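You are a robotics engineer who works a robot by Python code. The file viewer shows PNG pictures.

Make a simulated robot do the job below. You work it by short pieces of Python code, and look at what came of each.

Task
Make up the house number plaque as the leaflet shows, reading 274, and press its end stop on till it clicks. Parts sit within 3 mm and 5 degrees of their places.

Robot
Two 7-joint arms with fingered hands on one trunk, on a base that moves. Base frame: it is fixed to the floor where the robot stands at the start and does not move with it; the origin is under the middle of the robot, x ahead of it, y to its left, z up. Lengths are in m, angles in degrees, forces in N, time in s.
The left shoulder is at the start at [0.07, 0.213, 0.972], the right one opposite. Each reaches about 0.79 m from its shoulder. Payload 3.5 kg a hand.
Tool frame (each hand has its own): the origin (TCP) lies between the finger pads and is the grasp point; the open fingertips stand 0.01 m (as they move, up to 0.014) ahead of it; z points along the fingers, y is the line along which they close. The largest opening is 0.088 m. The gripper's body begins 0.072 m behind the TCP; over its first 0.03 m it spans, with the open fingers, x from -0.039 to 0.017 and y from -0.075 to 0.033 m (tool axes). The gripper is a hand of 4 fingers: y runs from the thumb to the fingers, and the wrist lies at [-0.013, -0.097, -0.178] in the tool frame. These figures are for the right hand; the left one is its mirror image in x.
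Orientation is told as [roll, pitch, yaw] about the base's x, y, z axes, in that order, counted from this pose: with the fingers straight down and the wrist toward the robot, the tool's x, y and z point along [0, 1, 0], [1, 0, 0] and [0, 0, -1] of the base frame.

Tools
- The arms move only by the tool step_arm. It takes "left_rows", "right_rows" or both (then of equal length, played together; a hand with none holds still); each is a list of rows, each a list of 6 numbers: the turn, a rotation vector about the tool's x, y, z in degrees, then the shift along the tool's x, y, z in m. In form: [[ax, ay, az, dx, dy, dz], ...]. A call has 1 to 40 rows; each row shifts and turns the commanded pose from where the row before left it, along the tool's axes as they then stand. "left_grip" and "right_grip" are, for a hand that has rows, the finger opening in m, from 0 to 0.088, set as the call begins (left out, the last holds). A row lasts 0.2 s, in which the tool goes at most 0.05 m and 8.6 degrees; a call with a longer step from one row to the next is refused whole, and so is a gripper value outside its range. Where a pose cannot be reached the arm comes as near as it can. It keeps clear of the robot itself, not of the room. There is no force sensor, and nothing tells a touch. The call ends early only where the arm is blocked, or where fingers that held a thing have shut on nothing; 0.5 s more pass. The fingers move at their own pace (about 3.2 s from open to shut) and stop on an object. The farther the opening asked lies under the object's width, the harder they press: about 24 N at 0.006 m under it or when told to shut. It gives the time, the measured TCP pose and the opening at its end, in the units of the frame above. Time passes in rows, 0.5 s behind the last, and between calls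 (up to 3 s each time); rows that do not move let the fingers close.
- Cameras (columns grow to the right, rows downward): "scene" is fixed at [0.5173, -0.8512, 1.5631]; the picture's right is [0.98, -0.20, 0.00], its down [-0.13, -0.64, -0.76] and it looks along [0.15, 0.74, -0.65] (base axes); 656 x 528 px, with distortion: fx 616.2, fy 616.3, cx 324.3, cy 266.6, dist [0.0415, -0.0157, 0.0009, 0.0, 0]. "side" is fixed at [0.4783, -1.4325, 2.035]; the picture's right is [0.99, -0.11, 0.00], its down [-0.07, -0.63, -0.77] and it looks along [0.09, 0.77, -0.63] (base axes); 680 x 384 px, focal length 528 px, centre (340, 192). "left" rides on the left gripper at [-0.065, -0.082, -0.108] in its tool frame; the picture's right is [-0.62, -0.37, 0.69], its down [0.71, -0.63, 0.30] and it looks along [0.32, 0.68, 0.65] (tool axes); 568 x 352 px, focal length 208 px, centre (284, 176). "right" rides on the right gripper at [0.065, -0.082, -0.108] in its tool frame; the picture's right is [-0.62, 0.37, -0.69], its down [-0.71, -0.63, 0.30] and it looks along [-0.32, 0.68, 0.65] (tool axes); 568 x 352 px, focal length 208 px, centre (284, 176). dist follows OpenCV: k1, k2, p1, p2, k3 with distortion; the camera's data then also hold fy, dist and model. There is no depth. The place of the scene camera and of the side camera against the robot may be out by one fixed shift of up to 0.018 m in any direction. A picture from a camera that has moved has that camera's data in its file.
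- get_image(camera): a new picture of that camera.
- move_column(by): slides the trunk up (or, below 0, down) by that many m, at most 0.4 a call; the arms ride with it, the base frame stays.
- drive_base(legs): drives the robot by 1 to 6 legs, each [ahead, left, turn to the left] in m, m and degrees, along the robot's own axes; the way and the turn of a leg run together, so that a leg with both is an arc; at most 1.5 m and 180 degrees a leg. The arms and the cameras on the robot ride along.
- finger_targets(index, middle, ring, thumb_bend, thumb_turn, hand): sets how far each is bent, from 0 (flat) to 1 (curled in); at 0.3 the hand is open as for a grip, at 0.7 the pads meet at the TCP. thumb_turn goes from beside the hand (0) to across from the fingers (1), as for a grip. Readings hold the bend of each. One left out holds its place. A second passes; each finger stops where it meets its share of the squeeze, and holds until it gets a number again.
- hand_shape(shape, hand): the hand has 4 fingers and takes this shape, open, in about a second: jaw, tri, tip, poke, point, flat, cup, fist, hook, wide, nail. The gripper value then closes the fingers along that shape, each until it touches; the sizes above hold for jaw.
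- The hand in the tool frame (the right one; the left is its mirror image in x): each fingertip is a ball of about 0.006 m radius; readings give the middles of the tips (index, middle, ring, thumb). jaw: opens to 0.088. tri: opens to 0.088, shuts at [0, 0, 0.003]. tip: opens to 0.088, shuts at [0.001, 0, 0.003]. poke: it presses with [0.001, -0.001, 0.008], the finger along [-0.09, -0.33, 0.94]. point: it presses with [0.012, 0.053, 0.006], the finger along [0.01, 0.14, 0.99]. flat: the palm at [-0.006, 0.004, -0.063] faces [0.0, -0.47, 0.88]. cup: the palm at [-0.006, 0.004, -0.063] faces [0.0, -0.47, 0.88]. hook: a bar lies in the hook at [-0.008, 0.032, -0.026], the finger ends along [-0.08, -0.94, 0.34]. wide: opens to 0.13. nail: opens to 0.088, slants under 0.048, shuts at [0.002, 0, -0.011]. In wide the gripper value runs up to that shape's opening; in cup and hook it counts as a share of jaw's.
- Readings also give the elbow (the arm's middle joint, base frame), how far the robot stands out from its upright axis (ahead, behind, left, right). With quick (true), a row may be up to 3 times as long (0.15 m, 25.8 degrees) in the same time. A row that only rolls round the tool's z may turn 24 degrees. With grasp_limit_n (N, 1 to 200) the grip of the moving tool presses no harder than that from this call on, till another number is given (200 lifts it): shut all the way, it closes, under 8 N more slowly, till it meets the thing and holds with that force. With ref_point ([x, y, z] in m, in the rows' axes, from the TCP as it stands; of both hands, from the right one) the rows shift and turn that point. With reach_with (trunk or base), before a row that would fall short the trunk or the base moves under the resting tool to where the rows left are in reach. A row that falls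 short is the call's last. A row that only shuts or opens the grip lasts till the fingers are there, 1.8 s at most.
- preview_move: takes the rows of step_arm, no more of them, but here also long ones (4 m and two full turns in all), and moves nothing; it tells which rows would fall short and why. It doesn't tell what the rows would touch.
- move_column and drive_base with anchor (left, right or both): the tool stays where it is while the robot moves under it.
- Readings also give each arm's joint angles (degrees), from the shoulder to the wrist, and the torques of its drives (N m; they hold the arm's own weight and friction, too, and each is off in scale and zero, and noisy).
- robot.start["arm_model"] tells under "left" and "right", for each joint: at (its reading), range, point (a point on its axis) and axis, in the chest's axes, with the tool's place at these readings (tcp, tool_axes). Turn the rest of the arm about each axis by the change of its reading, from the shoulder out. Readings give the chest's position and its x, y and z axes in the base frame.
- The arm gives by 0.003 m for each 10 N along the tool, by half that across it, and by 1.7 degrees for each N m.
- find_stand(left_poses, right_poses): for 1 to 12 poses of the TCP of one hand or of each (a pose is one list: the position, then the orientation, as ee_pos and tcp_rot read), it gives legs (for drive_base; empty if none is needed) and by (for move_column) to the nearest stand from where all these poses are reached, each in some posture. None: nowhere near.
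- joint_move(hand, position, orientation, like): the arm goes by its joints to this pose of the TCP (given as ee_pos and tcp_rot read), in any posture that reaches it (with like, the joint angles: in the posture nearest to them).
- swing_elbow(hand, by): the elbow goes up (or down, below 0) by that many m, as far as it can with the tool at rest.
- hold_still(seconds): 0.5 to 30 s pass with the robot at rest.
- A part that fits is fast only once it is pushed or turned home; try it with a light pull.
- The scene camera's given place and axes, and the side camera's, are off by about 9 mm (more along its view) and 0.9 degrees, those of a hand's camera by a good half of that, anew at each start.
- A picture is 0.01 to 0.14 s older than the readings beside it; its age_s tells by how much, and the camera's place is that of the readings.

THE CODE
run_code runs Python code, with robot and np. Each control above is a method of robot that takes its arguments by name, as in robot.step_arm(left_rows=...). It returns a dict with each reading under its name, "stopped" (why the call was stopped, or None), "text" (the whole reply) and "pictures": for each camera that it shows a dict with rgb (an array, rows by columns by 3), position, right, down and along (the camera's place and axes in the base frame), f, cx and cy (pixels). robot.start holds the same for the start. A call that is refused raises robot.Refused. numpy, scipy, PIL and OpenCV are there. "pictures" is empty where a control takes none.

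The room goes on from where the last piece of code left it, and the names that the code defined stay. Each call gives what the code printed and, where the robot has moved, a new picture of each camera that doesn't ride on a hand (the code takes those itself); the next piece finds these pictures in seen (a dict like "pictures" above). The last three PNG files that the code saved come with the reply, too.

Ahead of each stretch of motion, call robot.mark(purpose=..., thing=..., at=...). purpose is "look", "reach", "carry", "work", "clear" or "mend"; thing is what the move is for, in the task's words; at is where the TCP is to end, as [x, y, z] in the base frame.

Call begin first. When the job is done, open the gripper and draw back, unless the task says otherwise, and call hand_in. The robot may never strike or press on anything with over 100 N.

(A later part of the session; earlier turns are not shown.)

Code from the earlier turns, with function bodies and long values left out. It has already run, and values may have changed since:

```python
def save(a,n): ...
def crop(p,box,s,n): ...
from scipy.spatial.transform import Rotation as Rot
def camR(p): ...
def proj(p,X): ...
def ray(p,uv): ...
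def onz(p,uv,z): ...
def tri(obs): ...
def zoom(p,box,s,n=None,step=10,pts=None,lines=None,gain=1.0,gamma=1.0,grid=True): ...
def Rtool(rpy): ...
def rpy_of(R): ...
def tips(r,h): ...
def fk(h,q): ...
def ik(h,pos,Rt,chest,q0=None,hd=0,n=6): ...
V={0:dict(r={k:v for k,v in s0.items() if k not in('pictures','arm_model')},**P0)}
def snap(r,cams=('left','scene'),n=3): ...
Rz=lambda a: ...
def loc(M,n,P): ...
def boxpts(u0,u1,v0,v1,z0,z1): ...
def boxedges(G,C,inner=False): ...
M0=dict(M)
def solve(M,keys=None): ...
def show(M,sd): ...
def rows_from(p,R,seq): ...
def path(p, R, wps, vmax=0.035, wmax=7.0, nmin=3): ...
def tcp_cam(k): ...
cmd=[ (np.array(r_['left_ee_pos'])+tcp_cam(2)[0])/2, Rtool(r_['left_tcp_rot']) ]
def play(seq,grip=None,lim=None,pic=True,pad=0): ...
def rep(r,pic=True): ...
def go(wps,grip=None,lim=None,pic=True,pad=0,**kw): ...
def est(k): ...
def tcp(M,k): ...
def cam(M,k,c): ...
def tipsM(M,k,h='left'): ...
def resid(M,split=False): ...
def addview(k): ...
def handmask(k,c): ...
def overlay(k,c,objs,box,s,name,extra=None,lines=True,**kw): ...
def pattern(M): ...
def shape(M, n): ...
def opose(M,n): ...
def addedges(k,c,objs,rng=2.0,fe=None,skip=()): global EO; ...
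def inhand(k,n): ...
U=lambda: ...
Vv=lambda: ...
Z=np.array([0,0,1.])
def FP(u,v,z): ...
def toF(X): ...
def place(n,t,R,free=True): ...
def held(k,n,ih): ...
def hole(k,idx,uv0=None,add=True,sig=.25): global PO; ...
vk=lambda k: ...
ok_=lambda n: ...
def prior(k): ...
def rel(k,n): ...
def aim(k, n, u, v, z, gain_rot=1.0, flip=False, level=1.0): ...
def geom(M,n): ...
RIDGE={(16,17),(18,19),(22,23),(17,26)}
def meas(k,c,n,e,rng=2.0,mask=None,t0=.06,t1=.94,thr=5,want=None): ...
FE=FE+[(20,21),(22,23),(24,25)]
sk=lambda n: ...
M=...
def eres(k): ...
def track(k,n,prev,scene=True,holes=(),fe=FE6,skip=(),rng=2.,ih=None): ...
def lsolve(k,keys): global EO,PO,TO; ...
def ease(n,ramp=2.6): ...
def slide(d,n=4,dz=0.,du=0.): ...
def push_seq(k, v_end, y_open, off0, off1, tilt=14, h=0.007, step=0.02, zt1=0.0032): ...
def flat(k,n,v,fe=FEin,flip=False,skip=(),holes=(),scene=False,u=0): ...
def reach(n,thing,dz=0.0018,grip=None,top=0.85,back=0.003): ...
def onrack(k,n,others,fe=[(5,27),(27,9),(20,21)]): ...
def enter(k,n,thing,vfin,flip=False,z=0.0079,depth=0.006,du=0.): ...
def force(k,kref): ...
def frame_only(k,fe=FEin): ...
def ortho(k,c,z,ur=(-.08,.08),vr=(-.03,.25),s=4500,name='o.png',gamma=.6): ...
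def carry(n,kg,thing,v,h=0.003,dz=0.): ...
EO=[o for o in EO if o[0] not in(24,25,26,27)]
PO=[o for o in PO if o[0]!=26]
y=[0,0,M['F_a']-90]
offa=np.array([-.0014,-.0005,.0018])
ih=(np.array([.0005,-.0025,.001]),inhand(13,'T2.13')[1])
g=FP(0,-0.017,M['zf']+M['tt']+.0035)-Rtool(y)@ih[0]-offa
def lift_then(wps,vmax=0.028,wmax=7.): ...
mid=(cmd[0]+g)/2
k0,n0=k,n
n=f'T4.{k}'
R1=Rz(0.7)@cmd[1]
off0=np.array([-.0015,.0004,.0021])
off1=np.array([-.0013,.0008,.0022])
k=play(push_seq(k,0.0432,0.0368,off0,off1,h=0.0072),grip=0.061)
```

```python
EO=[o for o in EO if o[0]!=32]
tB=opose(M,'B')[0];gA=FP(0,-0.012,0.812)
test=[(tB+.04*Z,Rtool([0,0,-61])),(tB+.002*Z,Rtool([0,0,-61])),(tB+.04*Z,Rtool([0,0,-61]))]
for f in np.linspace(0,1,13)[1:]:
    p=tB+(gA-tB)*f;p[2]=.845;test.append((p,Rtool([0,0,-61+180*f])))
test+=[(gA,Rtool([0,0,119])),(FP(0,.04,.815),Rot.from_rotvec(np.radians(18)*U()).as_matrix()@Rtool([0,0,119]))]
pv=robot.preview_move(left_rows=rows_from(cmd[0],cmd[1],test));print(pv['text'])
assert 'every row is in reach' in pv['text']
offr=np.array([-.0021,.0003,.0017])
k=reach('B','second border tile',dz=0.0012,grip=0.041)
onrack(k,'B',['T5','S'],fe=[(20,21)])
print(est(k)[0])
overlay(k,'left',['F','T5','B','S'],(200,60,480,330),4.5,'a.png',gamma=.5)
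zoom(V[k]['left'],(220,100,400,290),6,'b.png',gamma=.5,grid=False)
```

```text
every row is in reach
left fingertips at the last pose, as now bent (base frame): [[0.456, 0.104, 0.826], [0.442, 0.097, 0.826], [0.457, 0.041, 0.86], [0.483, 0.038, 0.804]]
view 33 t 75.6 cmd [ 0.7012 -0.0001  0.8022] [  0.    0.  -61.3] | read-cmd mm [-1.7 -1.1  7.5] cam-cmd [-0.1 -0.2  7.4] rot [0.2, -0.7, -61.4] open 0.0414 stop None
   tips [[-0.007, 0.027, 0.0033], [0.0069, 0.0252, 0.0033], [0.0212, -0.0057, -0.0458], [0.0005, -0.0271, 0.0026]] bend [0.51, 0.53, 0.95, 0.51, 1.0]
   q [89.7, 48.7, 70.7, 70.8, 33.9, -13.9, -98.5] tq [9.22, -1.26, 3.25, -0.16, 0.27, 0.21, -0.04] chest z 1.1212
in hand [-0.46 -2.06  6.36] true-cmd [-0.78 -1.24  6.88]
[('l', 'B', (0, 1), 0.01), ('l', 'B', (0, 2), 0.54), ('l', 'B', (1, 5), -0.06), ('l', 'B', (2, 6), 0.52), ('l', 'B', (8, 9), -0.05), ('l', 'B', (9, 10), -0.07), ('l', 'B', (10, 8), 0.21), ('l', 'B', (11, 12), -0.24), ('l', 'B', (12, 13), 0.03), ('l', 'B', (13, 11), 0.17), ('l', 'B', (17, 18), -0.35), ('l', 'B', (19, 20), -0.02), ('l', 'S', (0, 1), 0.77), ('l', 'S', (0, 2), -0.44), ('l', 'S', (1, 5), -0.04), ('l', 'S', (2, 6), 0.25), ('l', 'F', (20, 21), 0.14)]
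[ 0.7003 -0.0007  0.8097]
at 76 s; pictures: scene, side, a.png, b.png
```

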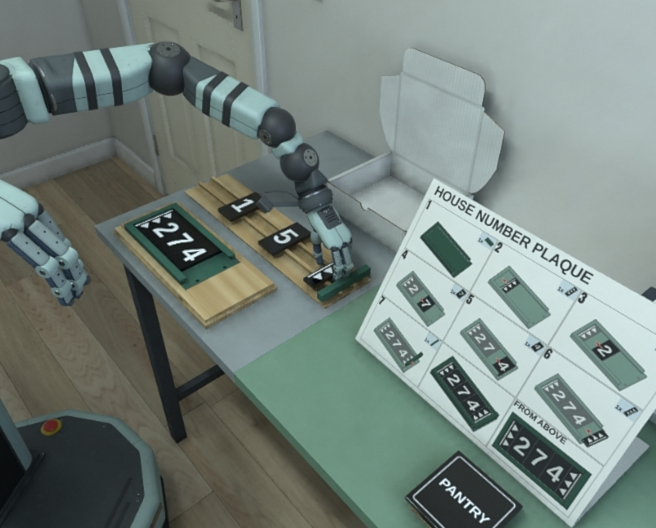

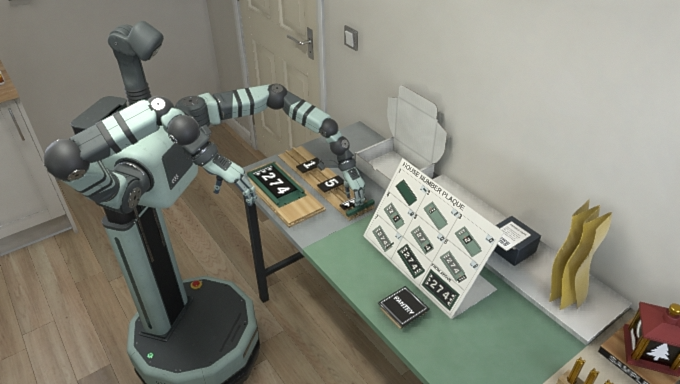

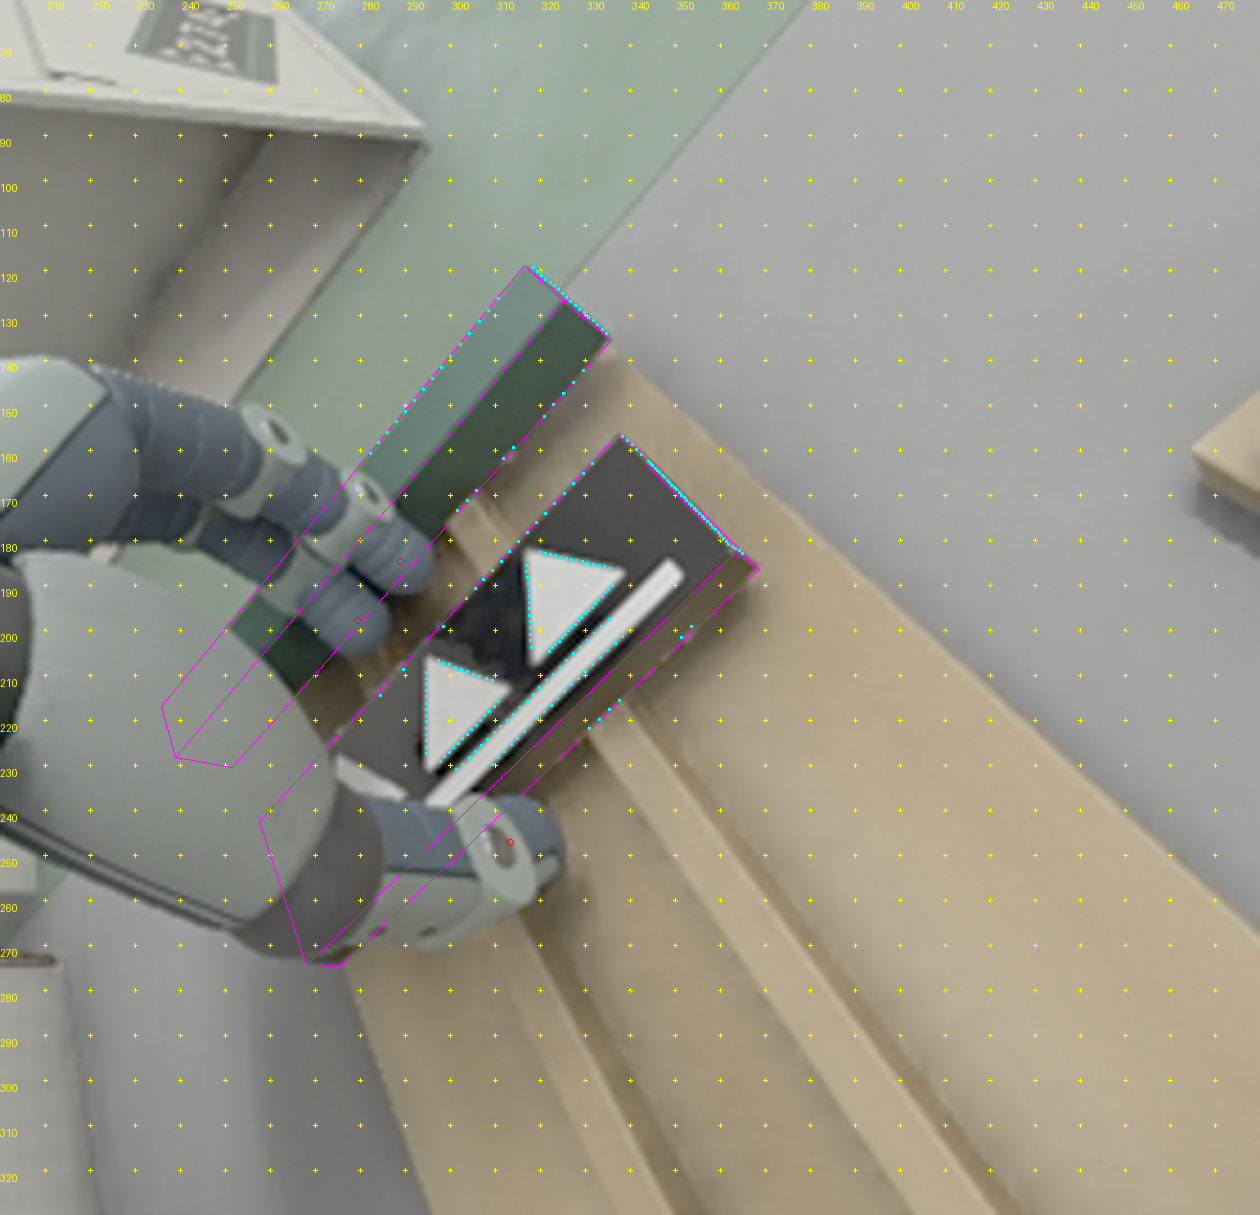

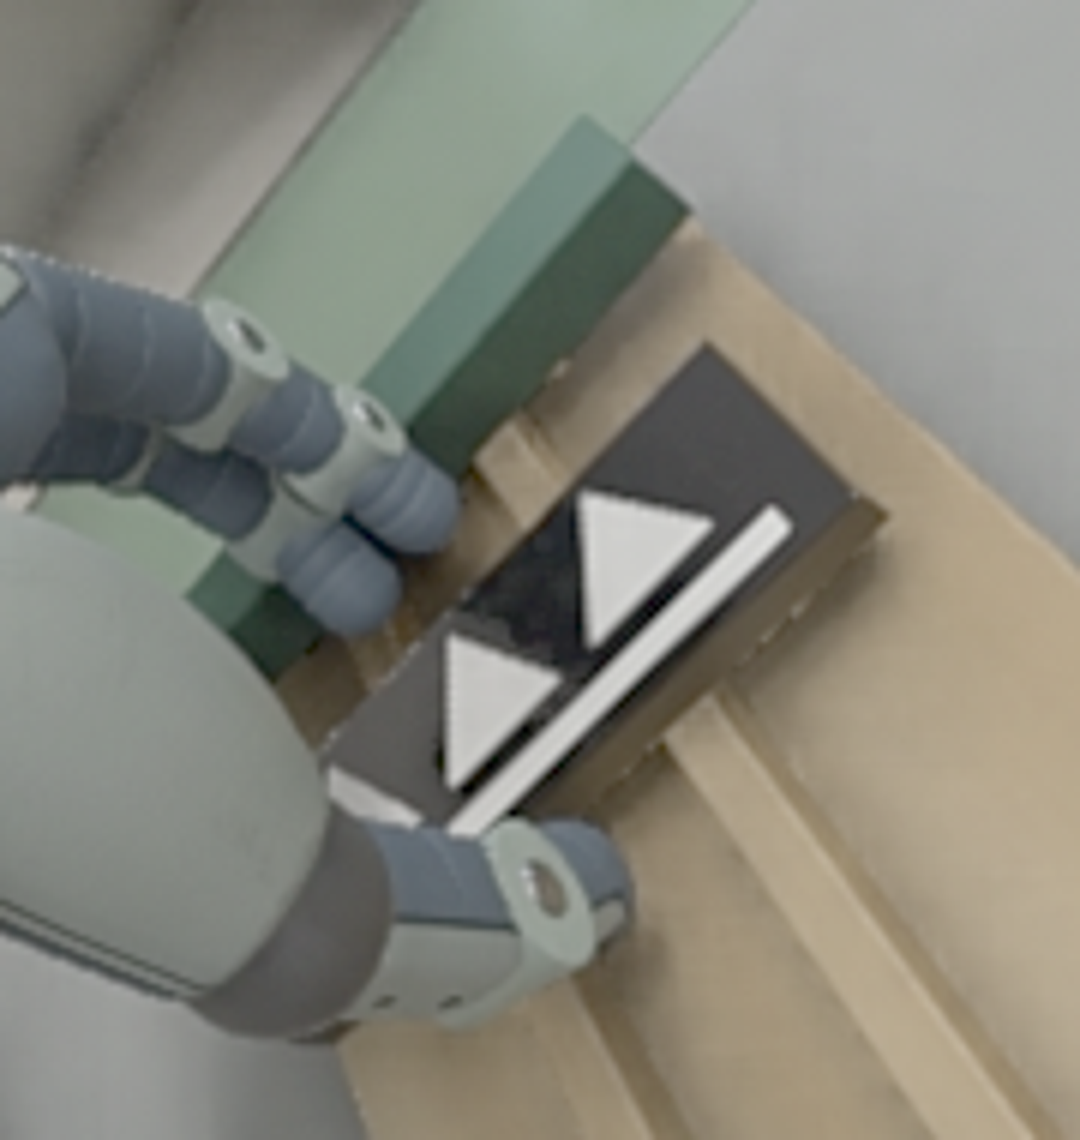

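```python
EO=[o for o in EO if o[0]!=33]
robot.mark(purpose='mend',thing='second border tile',at=(tB+0.004*Vv()+.0012*Z).tolist())
c=cmd[0].copy()
k=play([(c+.005*Z+.002*Vv(),cmd[1]),(c+.004*Z+.0045*Vv(),cmd[1]),(c+.0015*Z+.0045*Vv(),cmd[1]),(c+.0045*Vv(),cmd[1])])
onrack(k,'B',['S'],fe=[(20,21)]);print(est(k)[0],force(33,[k]))
overlay(k,'left',['F','T5','B','S'],(220,100,400,290),6,'a.png',gamma=.5)
```

```text
view 34 t 76.9 cmd [0.699  0.0038 0.8022] [  0.    0.  -61.3] | read-cmd mm [ 0.1 -1.1  5.9] cam-cmd [ 0.6 -0.1  6.8] rot [0.3, -0.8, -61.4] open 0.0424 stop None
   tips [[-0.007, 0.027, 0.0033], [0.0075, 0.0281, 0.0025], [0.0212, -0.0057, -0.0458], [0.0005, -0.0271, 0.0026]] bend [0.51, 0.5, 0.95, 0.51, 1.0]
   q [89.9, 49.4, 70.5, 71.8, 33.6, -13.6, -98.5] tq [8.8, -0.51, 2.83, 0.11, 0.53, -0.14, -0.07] chest z 1.1212
in hand [-0.49  1.56  6.42] true-cmd [-0.4  -1.98  6.89]
[('l', 'B', (0, 1), 0.07), ('l', 'B', (0, 2), 0.62), ('l', 'B', (1, 5), -0.19), ('l', 'B', (2, 6), -0.11), ('l', 'B', (8, 9), -0.41), ('l', 'B', (9, 10), -0.04), ('l', 'B', (10, 8), 0.42), ('l', 'B', (11, 12), 0.04), ('l', 'B', (12, 13), -0.25), ('l', 'B', (13, 11), 0.17), ('l', 'B', (17, 18), -0.06), ('l', 'B', (19, 20), 0.17), ('l', 'S', (0, 1), 1.34), ('l', 'S', (0, 2), -0.77), ('l', 'S', (1, 5), 0.02), ('l', 'F', (20, 21), 0.64)]
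[0.6994 0.0032 0.8085] [-1.3  1.8  0.9]
at 77 s; pictures: scene, side, a.png
```

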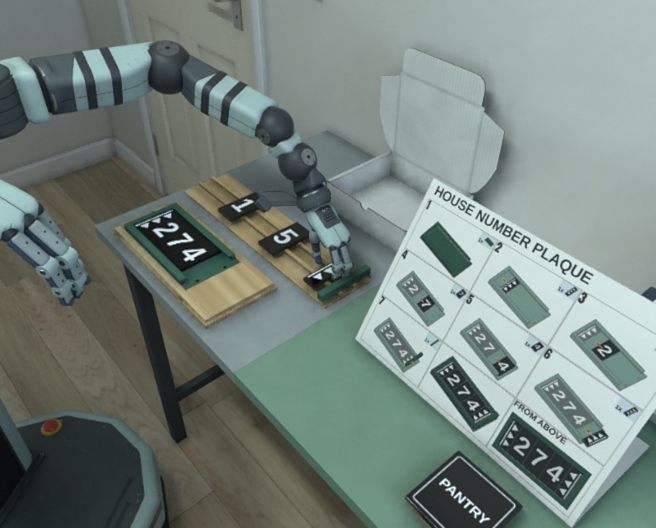

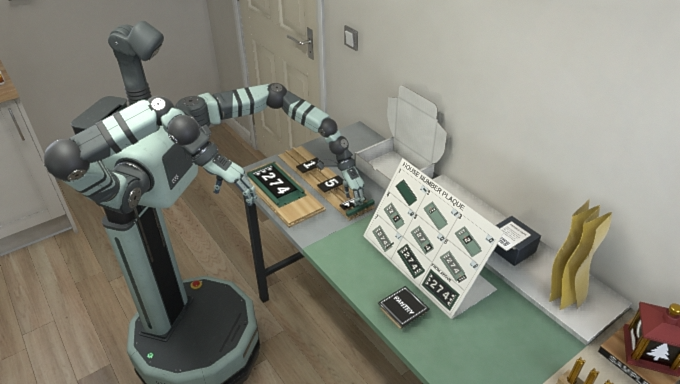

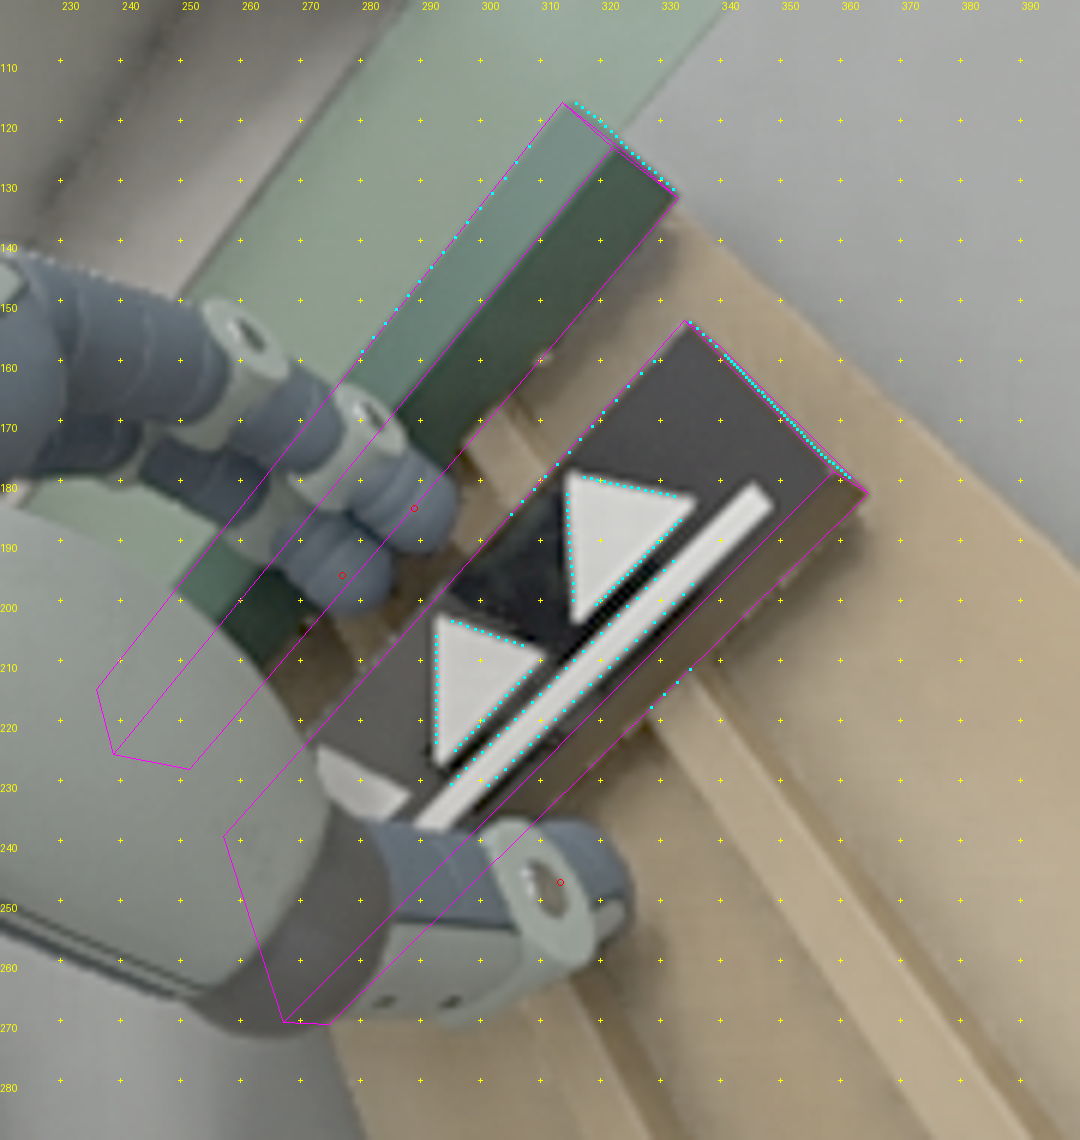

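```python
EO=[o for o in EO if o[0]!=34]
robot.mark(purpose='mend',thing='second border tile',at=(tB+0.011*Vv()+.0012*Z).tolist())
c=cmd[0].copy()
k=play([(c+z*1e-3*Z+v*1e-3*Vv(),cmd[1]) for z,v in[(6,.5),(6.2,3),(4.5,5),(2,6.3),(0,6.8)]])
addview(k)
for it in range(2): addedges(k,'left',['F','S'],fe=[(20,21)],skip=[('S',(0,1)),('S',(0,2))]);lsolve(k,vk(k))
place('Bb',tB+0.005*Vv(),Rz(M['B_a']),free=False)
print(est(k)[0],force(34,[k]),tcp(M,k)[0]-cmd[0])
overlay(k,'left',['F','Bb','S'],(220,100,400,290),6,'a.png',gamma=.5)
overlay(k,'scene',['Bb','S'],(290,220,385,315),11,'b.png',gamma=.6)
```

```text
view 35 t 78.3 cmd [0.6958 0.0098 0.8022] [  0.    0.  -61.3] | read-cmd mm [-2.   0.5  1. ] cam-cmd [-1.5  1.   0.8] rot [-0.1, 0.4, -61.5] open 0.0416 stop None
   tips [[-0.007, 0.027, 0.0033], [0.0067, 0.0251, 0.0028], [0.0212, -0.0057, -0.0458], [0.0005, -0.0271, 0.0026]] bend [0.51, 0.52, 0.95, 0.51, 1.0]
   q [90.0, 50.4, 69.7, 72.9, 34.0, -13.5, -98.6] tq [14.08, -0.85, 6.12, -0.43, -0.9, -0.03, 0.03] chest z 1.1209
[0.694  0.0106 0.8031] [ 1.2 -1.3  8.3] [-0.0019  0.0011  0.0006]
at 78 s; pictures: scene, side, a.png, b.png
```

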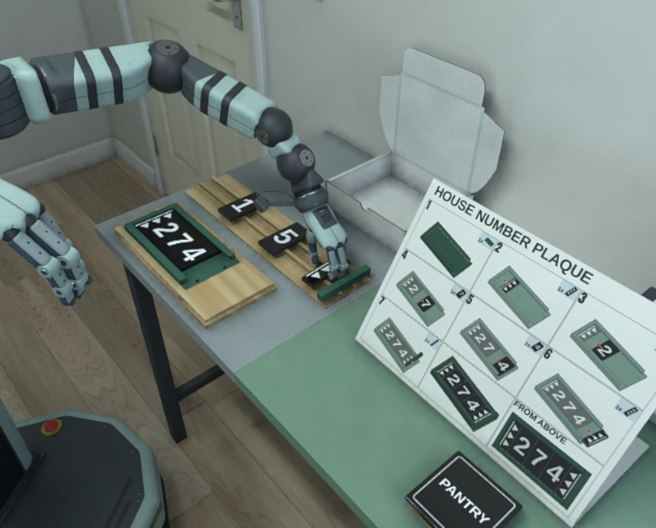

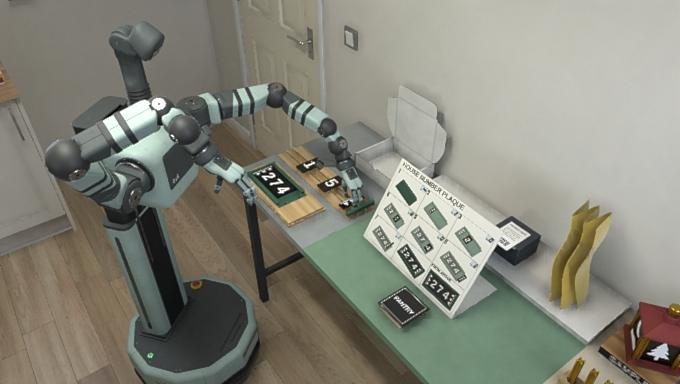

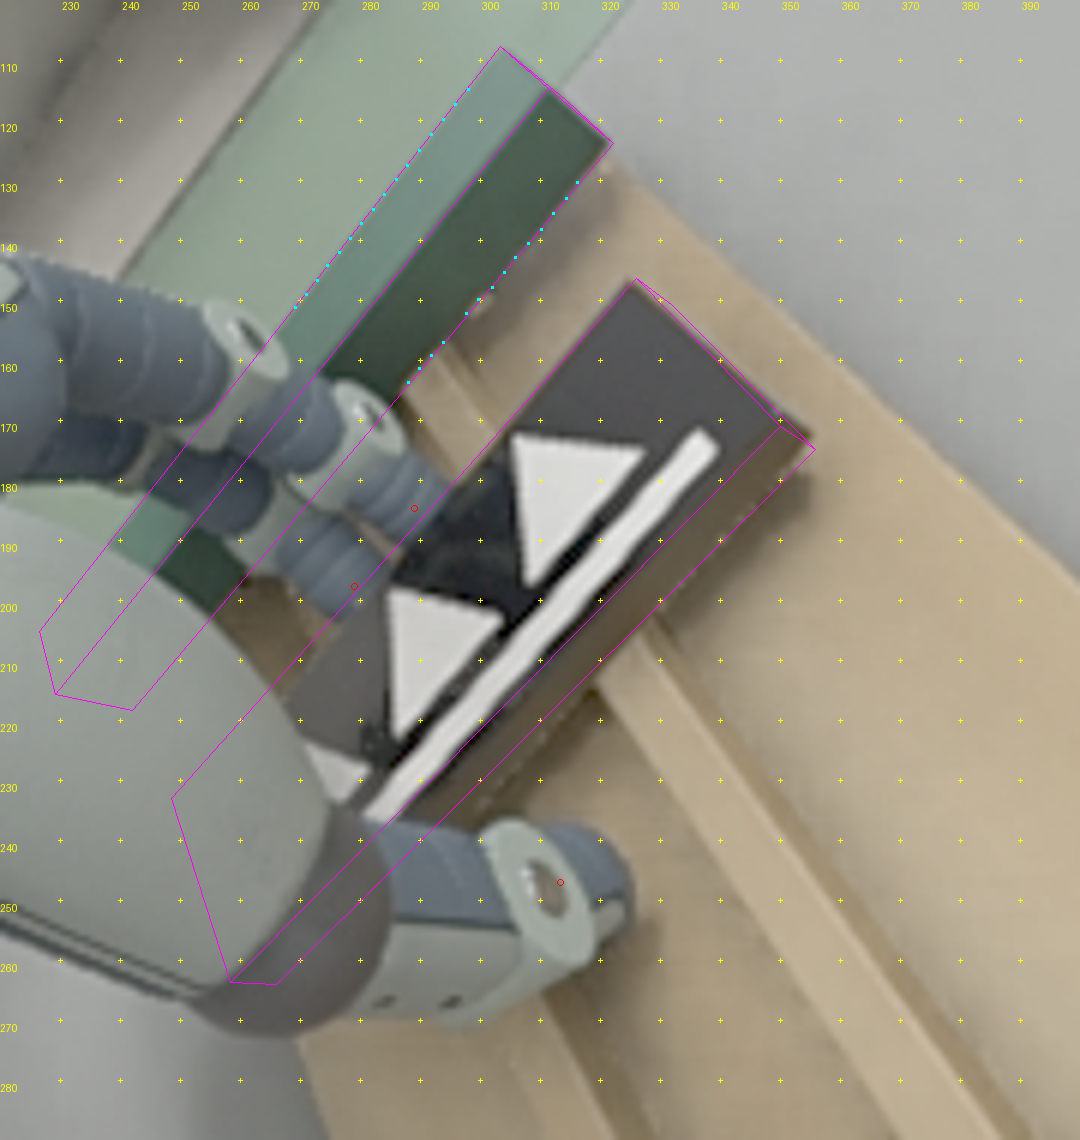

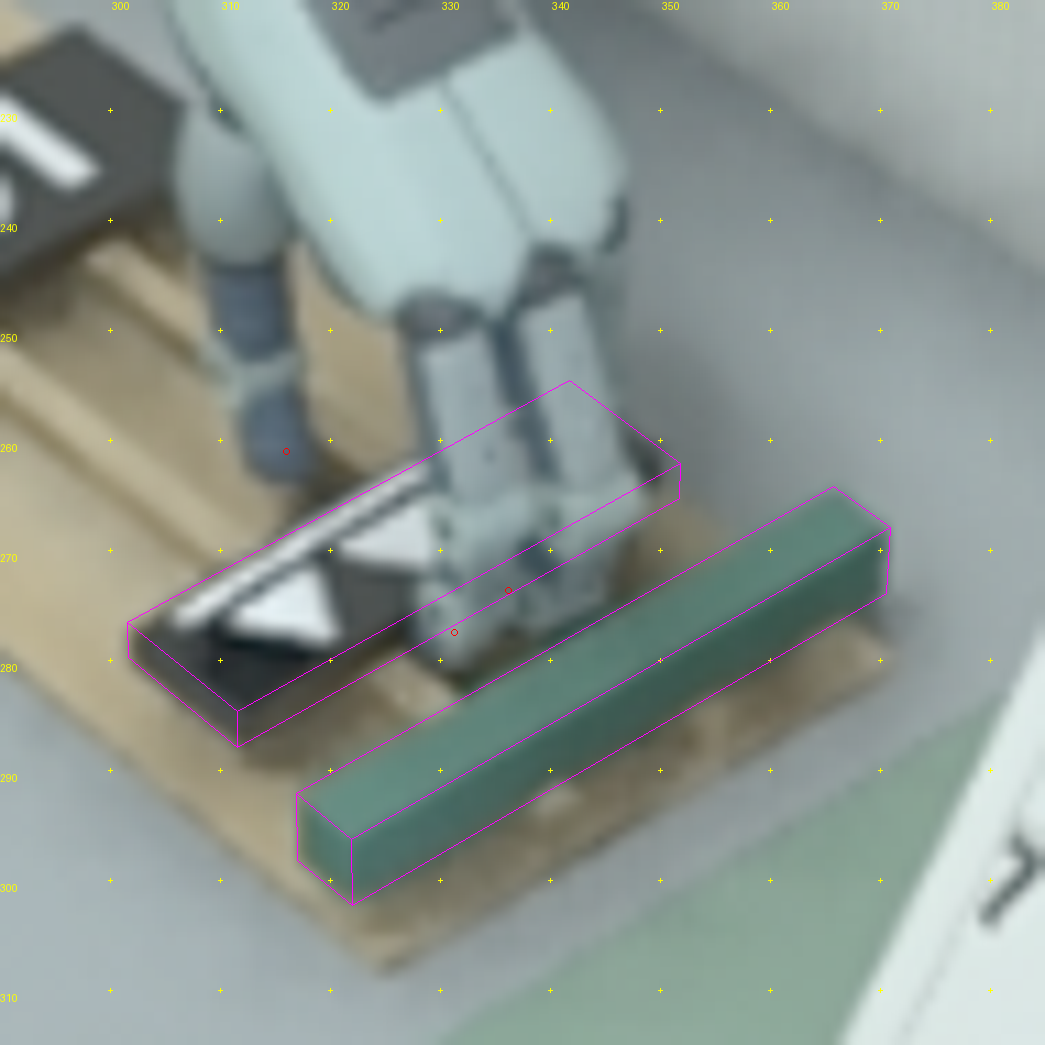

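```python
M['Bb_a']+=4;M0['Bb_a']=M['Bb_a']
PO+=[(35,'left','Bb',10,np.array((305,172)),1.),(35,'left','Bb',9,np.array((307.5,198.3)),1.),(35,'left','Bb',8,np.array((327.8,175)),1.),(35,'left','Bb',13,np.array((284.5,197.5)),1.),(35,'left','Bb',12,np.array((286,223.7)),1.)]
lsolve(35,ok_('Bb'))
for it in range(2): addedges(35,'left',['Bb']);addedges(35,'scene',['Bb'],skip=[('Bb',(3,7))]);lsolve(35,vk(35)+ok_('Bb'))
print(inhand(35,'Bb')[0]*1e3,M['Bb_a'])
dz=float(np.clip(0.0011-inhand(35,'Bb')[0][2],0,0.0008));print(dz)
robot.mark(purpose='reach',thing='second border tile',at=(tcp(M,35)[0]+dz*Z).tolist())
k=play([(cmd[0]+dz*Z-0.001*Vv(),cmd[1])],grip=0.0,lim=9,pad=4)
print(force(k,[35]),est(k)[0])
ims=[zoom(V[j]['left'],(255,140,370,280),5,gamma=.5,grid=False) for j in(5,k)]
save(np.hstack([np.array(i) for i in ims]),'a.png')
```

```text
[-0.6388  4.7552 -0.2114] 32.26639627873488
0.0008
view 36 t 79.8 cmd [0.6962 0.0089 0.803 ] [  0.    0.  -61.3] | read-cmd mm [-3.  -0.2  1.4] cam-cmd [-2.5  1.8  1.9] rot [-0.1, 0.3, -61.4] open 0.0239 stop None
   tips [[-0.007, 0.0186, 0.0042], [0.0069, 0.018, 0.0033], [0.0209, -0.0059, -0.0502], [0.0006, -0.0197, 0.0028]] bend [0.58, 0.59, 0.97, 0.59, 1.0]
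   q [90.2, 50.4, 69.7, 73.1, 34.1, -13.5, -98.4] tq [14.33, -0.39, 6.23, -0.77, -0.89, -0.1, 0.0] chest z 1.1209
[-0.1 -0.9 -1.2] [0.6934 0.0097 0.8046]
at 80 s; pictures: scene, side, a.png
```

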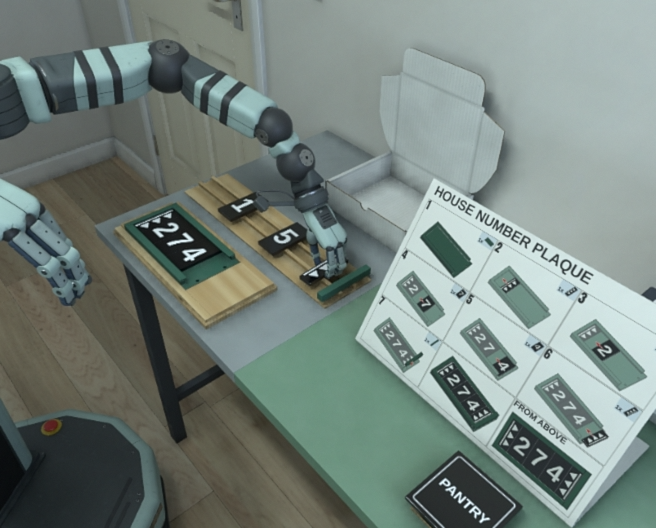

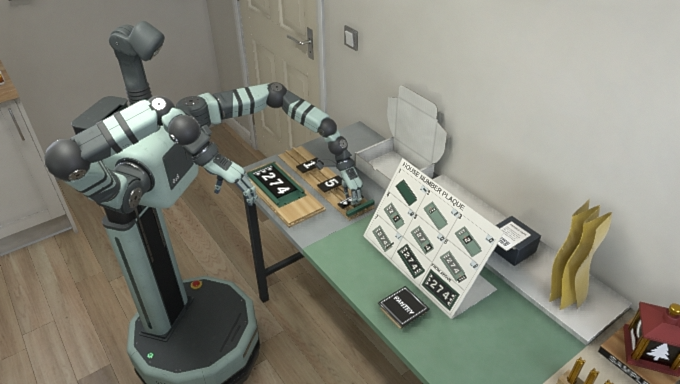

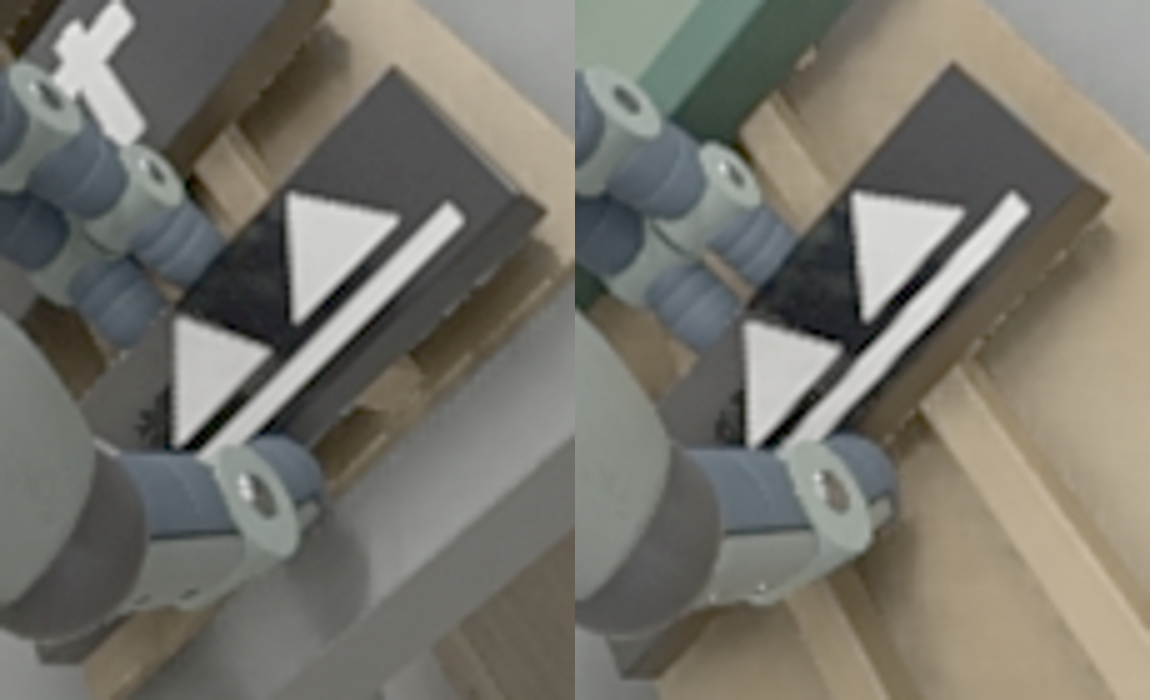

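```python
y0=rpy_of(cmd[1]);y=[0,0,M['F_a']+90-3.2];offa=np.array([-.0014,.0005,.0018])
g=FP(0,-0.011,M['zf']+M['tt']+.005+.001)-offa
robot.mark(purpose='carry',thing='second border tile',at=(g+offa-.005*Z).tolist())
mid=(cmd[0]+g)/2;mid[2]=.846
seq=lift_then([(cmd[0]+0.030*Z,y0),(mid,[0,0,20]),(g+0.020*Z-.003*Vv(),[0,0,y[2]-6]),(g,y)],vmax=0.022,wmax=8.2);print(len(seq))
k=play(seq);n=f'B.{k}'
ih=(np.array([-.0006,-.0005,.001]),Rtool(y).T@Rz(M['F_a']+180));addview(k);held(k,n,ih)
overlay(k,'left',['F',n],(200,60,440,320),5,'a.png',gamma=.5)
overlay(k,'scene',['F',n],(170,225,270,310),10,'b.png')
```

```text
27
view 37 t 86.3 cmd [0.4934 0.0222 0.8111] [  0.    0.  115.7] | read-cmd mm [-0.7  2.1  2.9] cam-cmd [-2.3  2.   3.5] rot [0.4, -0.3, 115.7] open 0.0252 stop None
   tips [[-0.0072, 0.0175, 0.0027], [0.0072, 0.0169, 0.0033], [0.0208, -0.0039, -0.0551], [0.0004, -0.0204, 0.0016]] bend [0.59, 0.6, 1.0, 0.58, 1.0]
   q [112.2, 5.6, 32.4, 92.4, 69.6, -42.1, 114.9] tq [15.19, 0.33, 2.44, -1.69, 0.7, -0.12, -0.02] chest z 1.1216
at 86 s; pictures: scene, side, a.png, b.png
```

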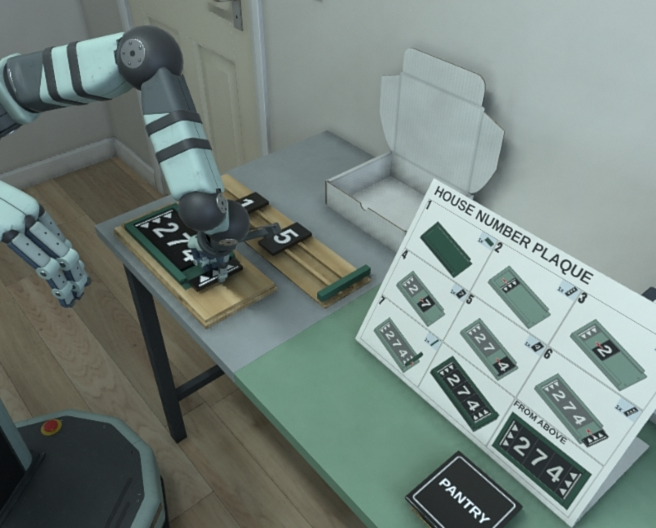

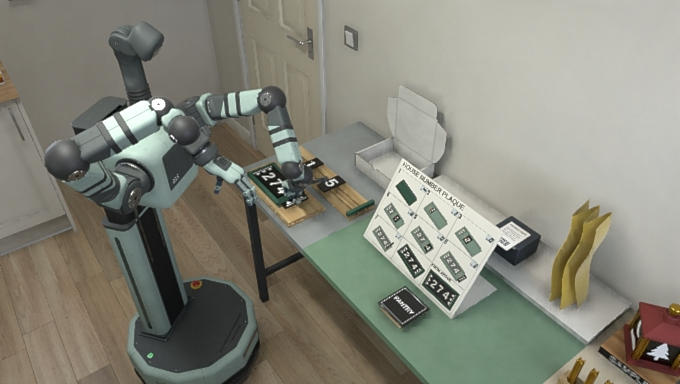

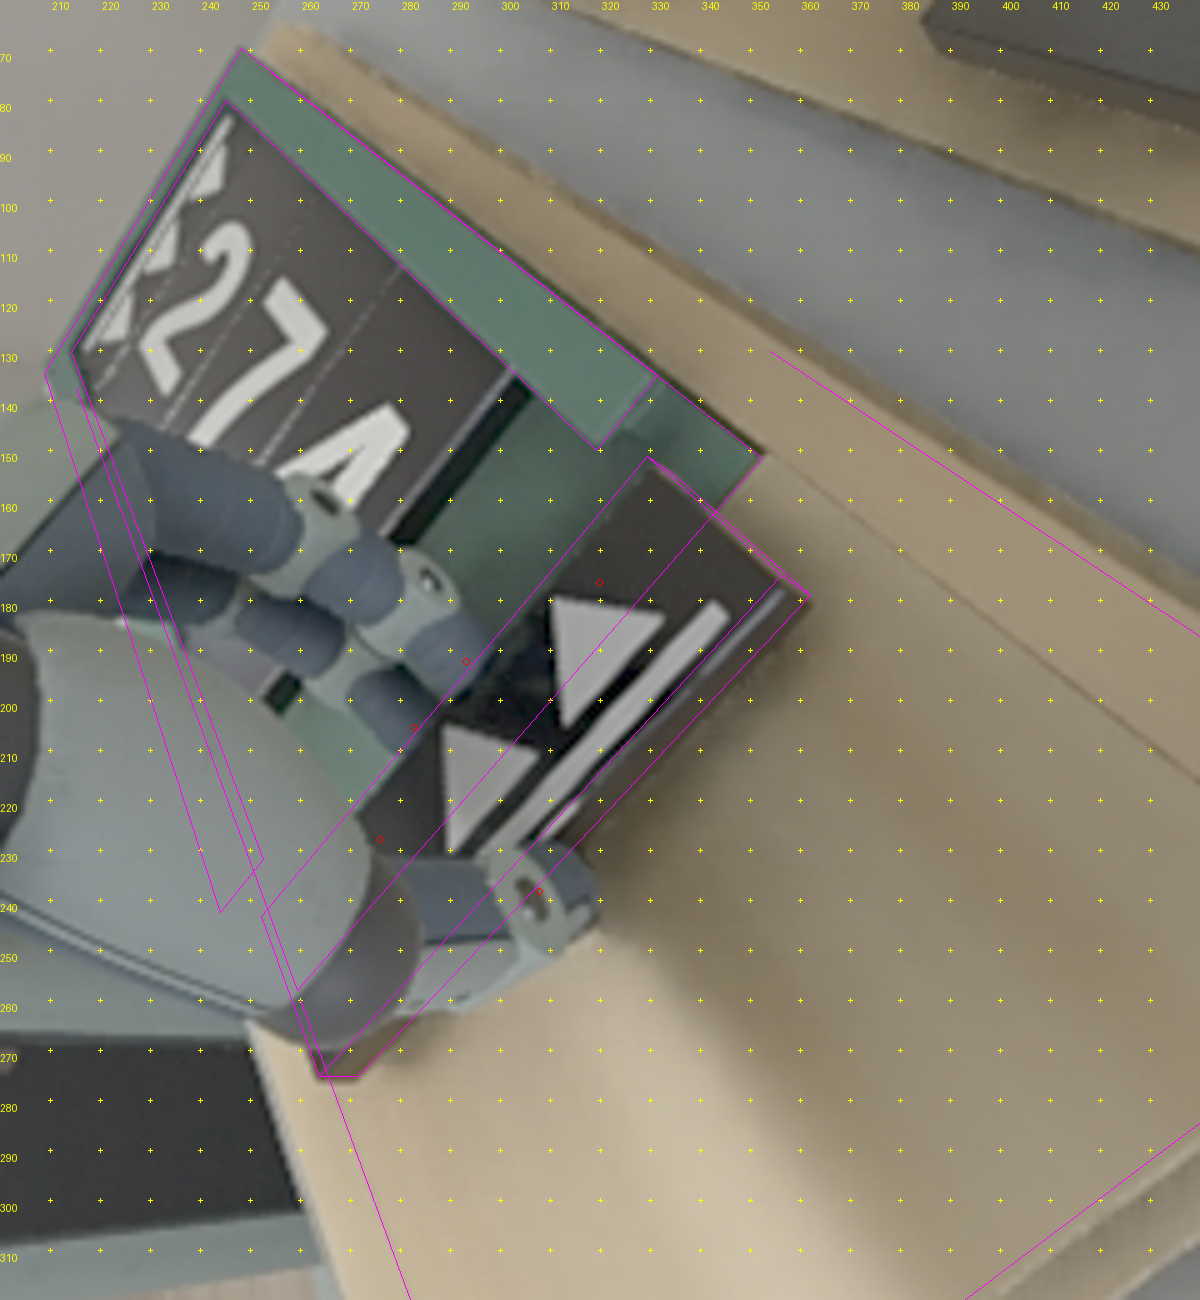

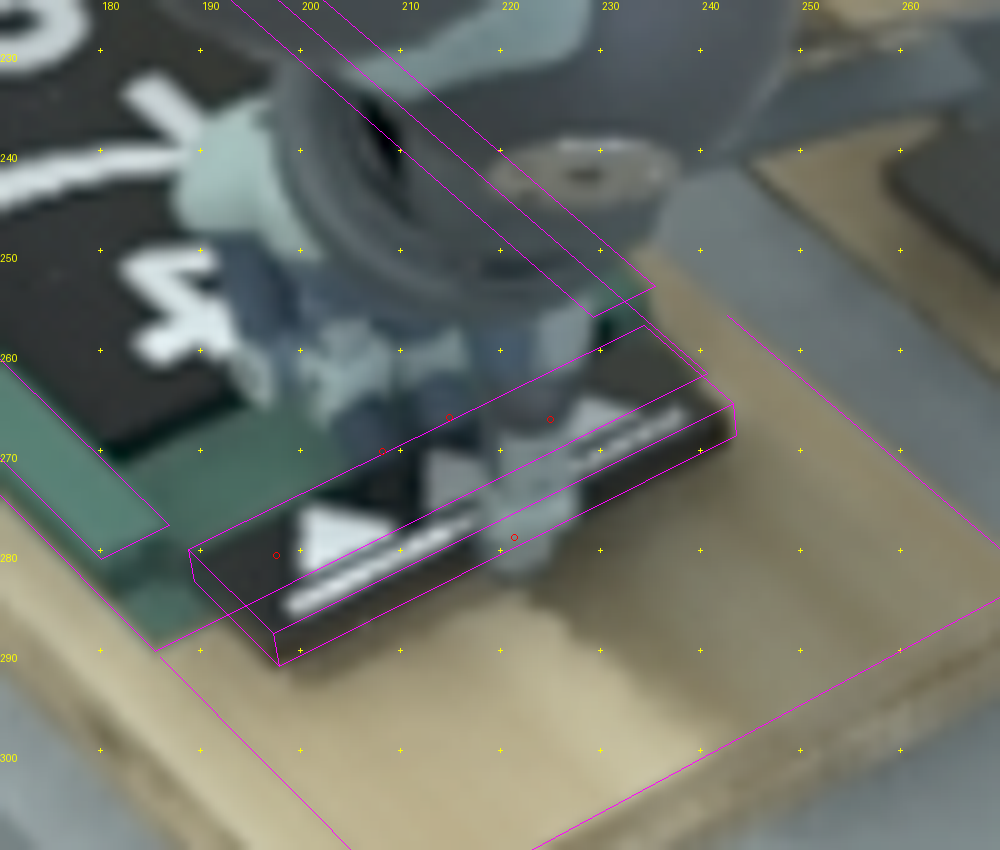

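```python
_geom1=geom
def geom(M,n):
    if n=='F':
        z=M['zf'];return np.vstack([_geom1(M,n),loc(M,'F',[[-M['us'],-.08,z],[-M['us'],-.002,z],[-M['uj'],-.08,z],[-M['uj'],0,z],[M['Wi']/2,.055,z+M['hr']],[.046,.0004,z],[.059,.0004,z]])])
    return _geom1(M,n)
RIDGE.add((29,30));FE+= [(29,30),(31,32)]
FER=[(33,7),(29,30),(31,32),(8,9),(34,35),(4,5),(20,21),(24,25)]
def trackR(k,n,ih,fe=FER):
    addview(k);addedges(k,'left',['F'],fe=fe);lsolve(k,vk(k));held(k,n,ih)
    for it in range(3):
        addedges(k,'left',[n,'F'],fe=fe,rng=1.8);addedges(k,'scene',[n]);lsolve(k,vk(k)+ok_(n))
    rel(k,n);eres(k)
trackR(k,n,ih)
overlay(k,'left',['F',n],(200,60,470,352),4.5,'a.png',gamma=.5)
overlay(k,'scene',['F',n],(170,225,270,310),10,'b.png')
zoom(V[k]['left'],(295,115,375,195),13,'c.png',gamma=.45,grid=False)
```

```text
B.37 top centre in frame mm [-1.01 -9.52 12.67] rpy [ -0.25  -0.64 179.65] | in hand [ 0.34 -1.45  1.42] | true-cmd [-3.31  2.77  1.9 ] [ 0.52 -0.12  0.01]
  tips [[7.6, 9.0, 11.4], [-6.9, 9.2, 10.9], [-2.1, -28.4, 12.5]]
[('l', 'B.37', (0, 1), 0.02), ('l', 'B.37', (0, 2), 0.11), ('l', 'B.37', (2, 6), 0.22), ('l', 'B.37', (6, 7), 0.1), ('l', 'B.37', (8, 9), -0.04), ('l', 'B.37', (9, 10), 0.02), ('l', 'B.37', (10, 8), 0.09), ('l', 'B.37', (11, 12), 0.09), ('l', 'B.37', (12, 13), 0.03), ('l', 'B.37', (13, 11), 0.08), ('l', 'B.37', (17, 18), -0.18), ('l', 'B.37', (19, 20), -0.03), ('l', 'F', (33, 7), -0.3), ('l', 'F', (29, 30), -0.13), ('l', 'F', (31, 32), 0.09), ('l', 'F', (8, 9), -0.11), ('l', 'F', (34, 35), 0.4), ('l', 'F', (4, 5), -0.32), ('l', 'F', (20, 21), -0.1), ('l', 'F', (24, 25), 0.36), ('s', 'B.37', (1, 5), -0.16), ('s', 'B.37', (2, 6), -0.15), ('s', 'B.37', (4, 6), -0.51)]
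at 86 s; pictures: a.png, b.png, c.png
```

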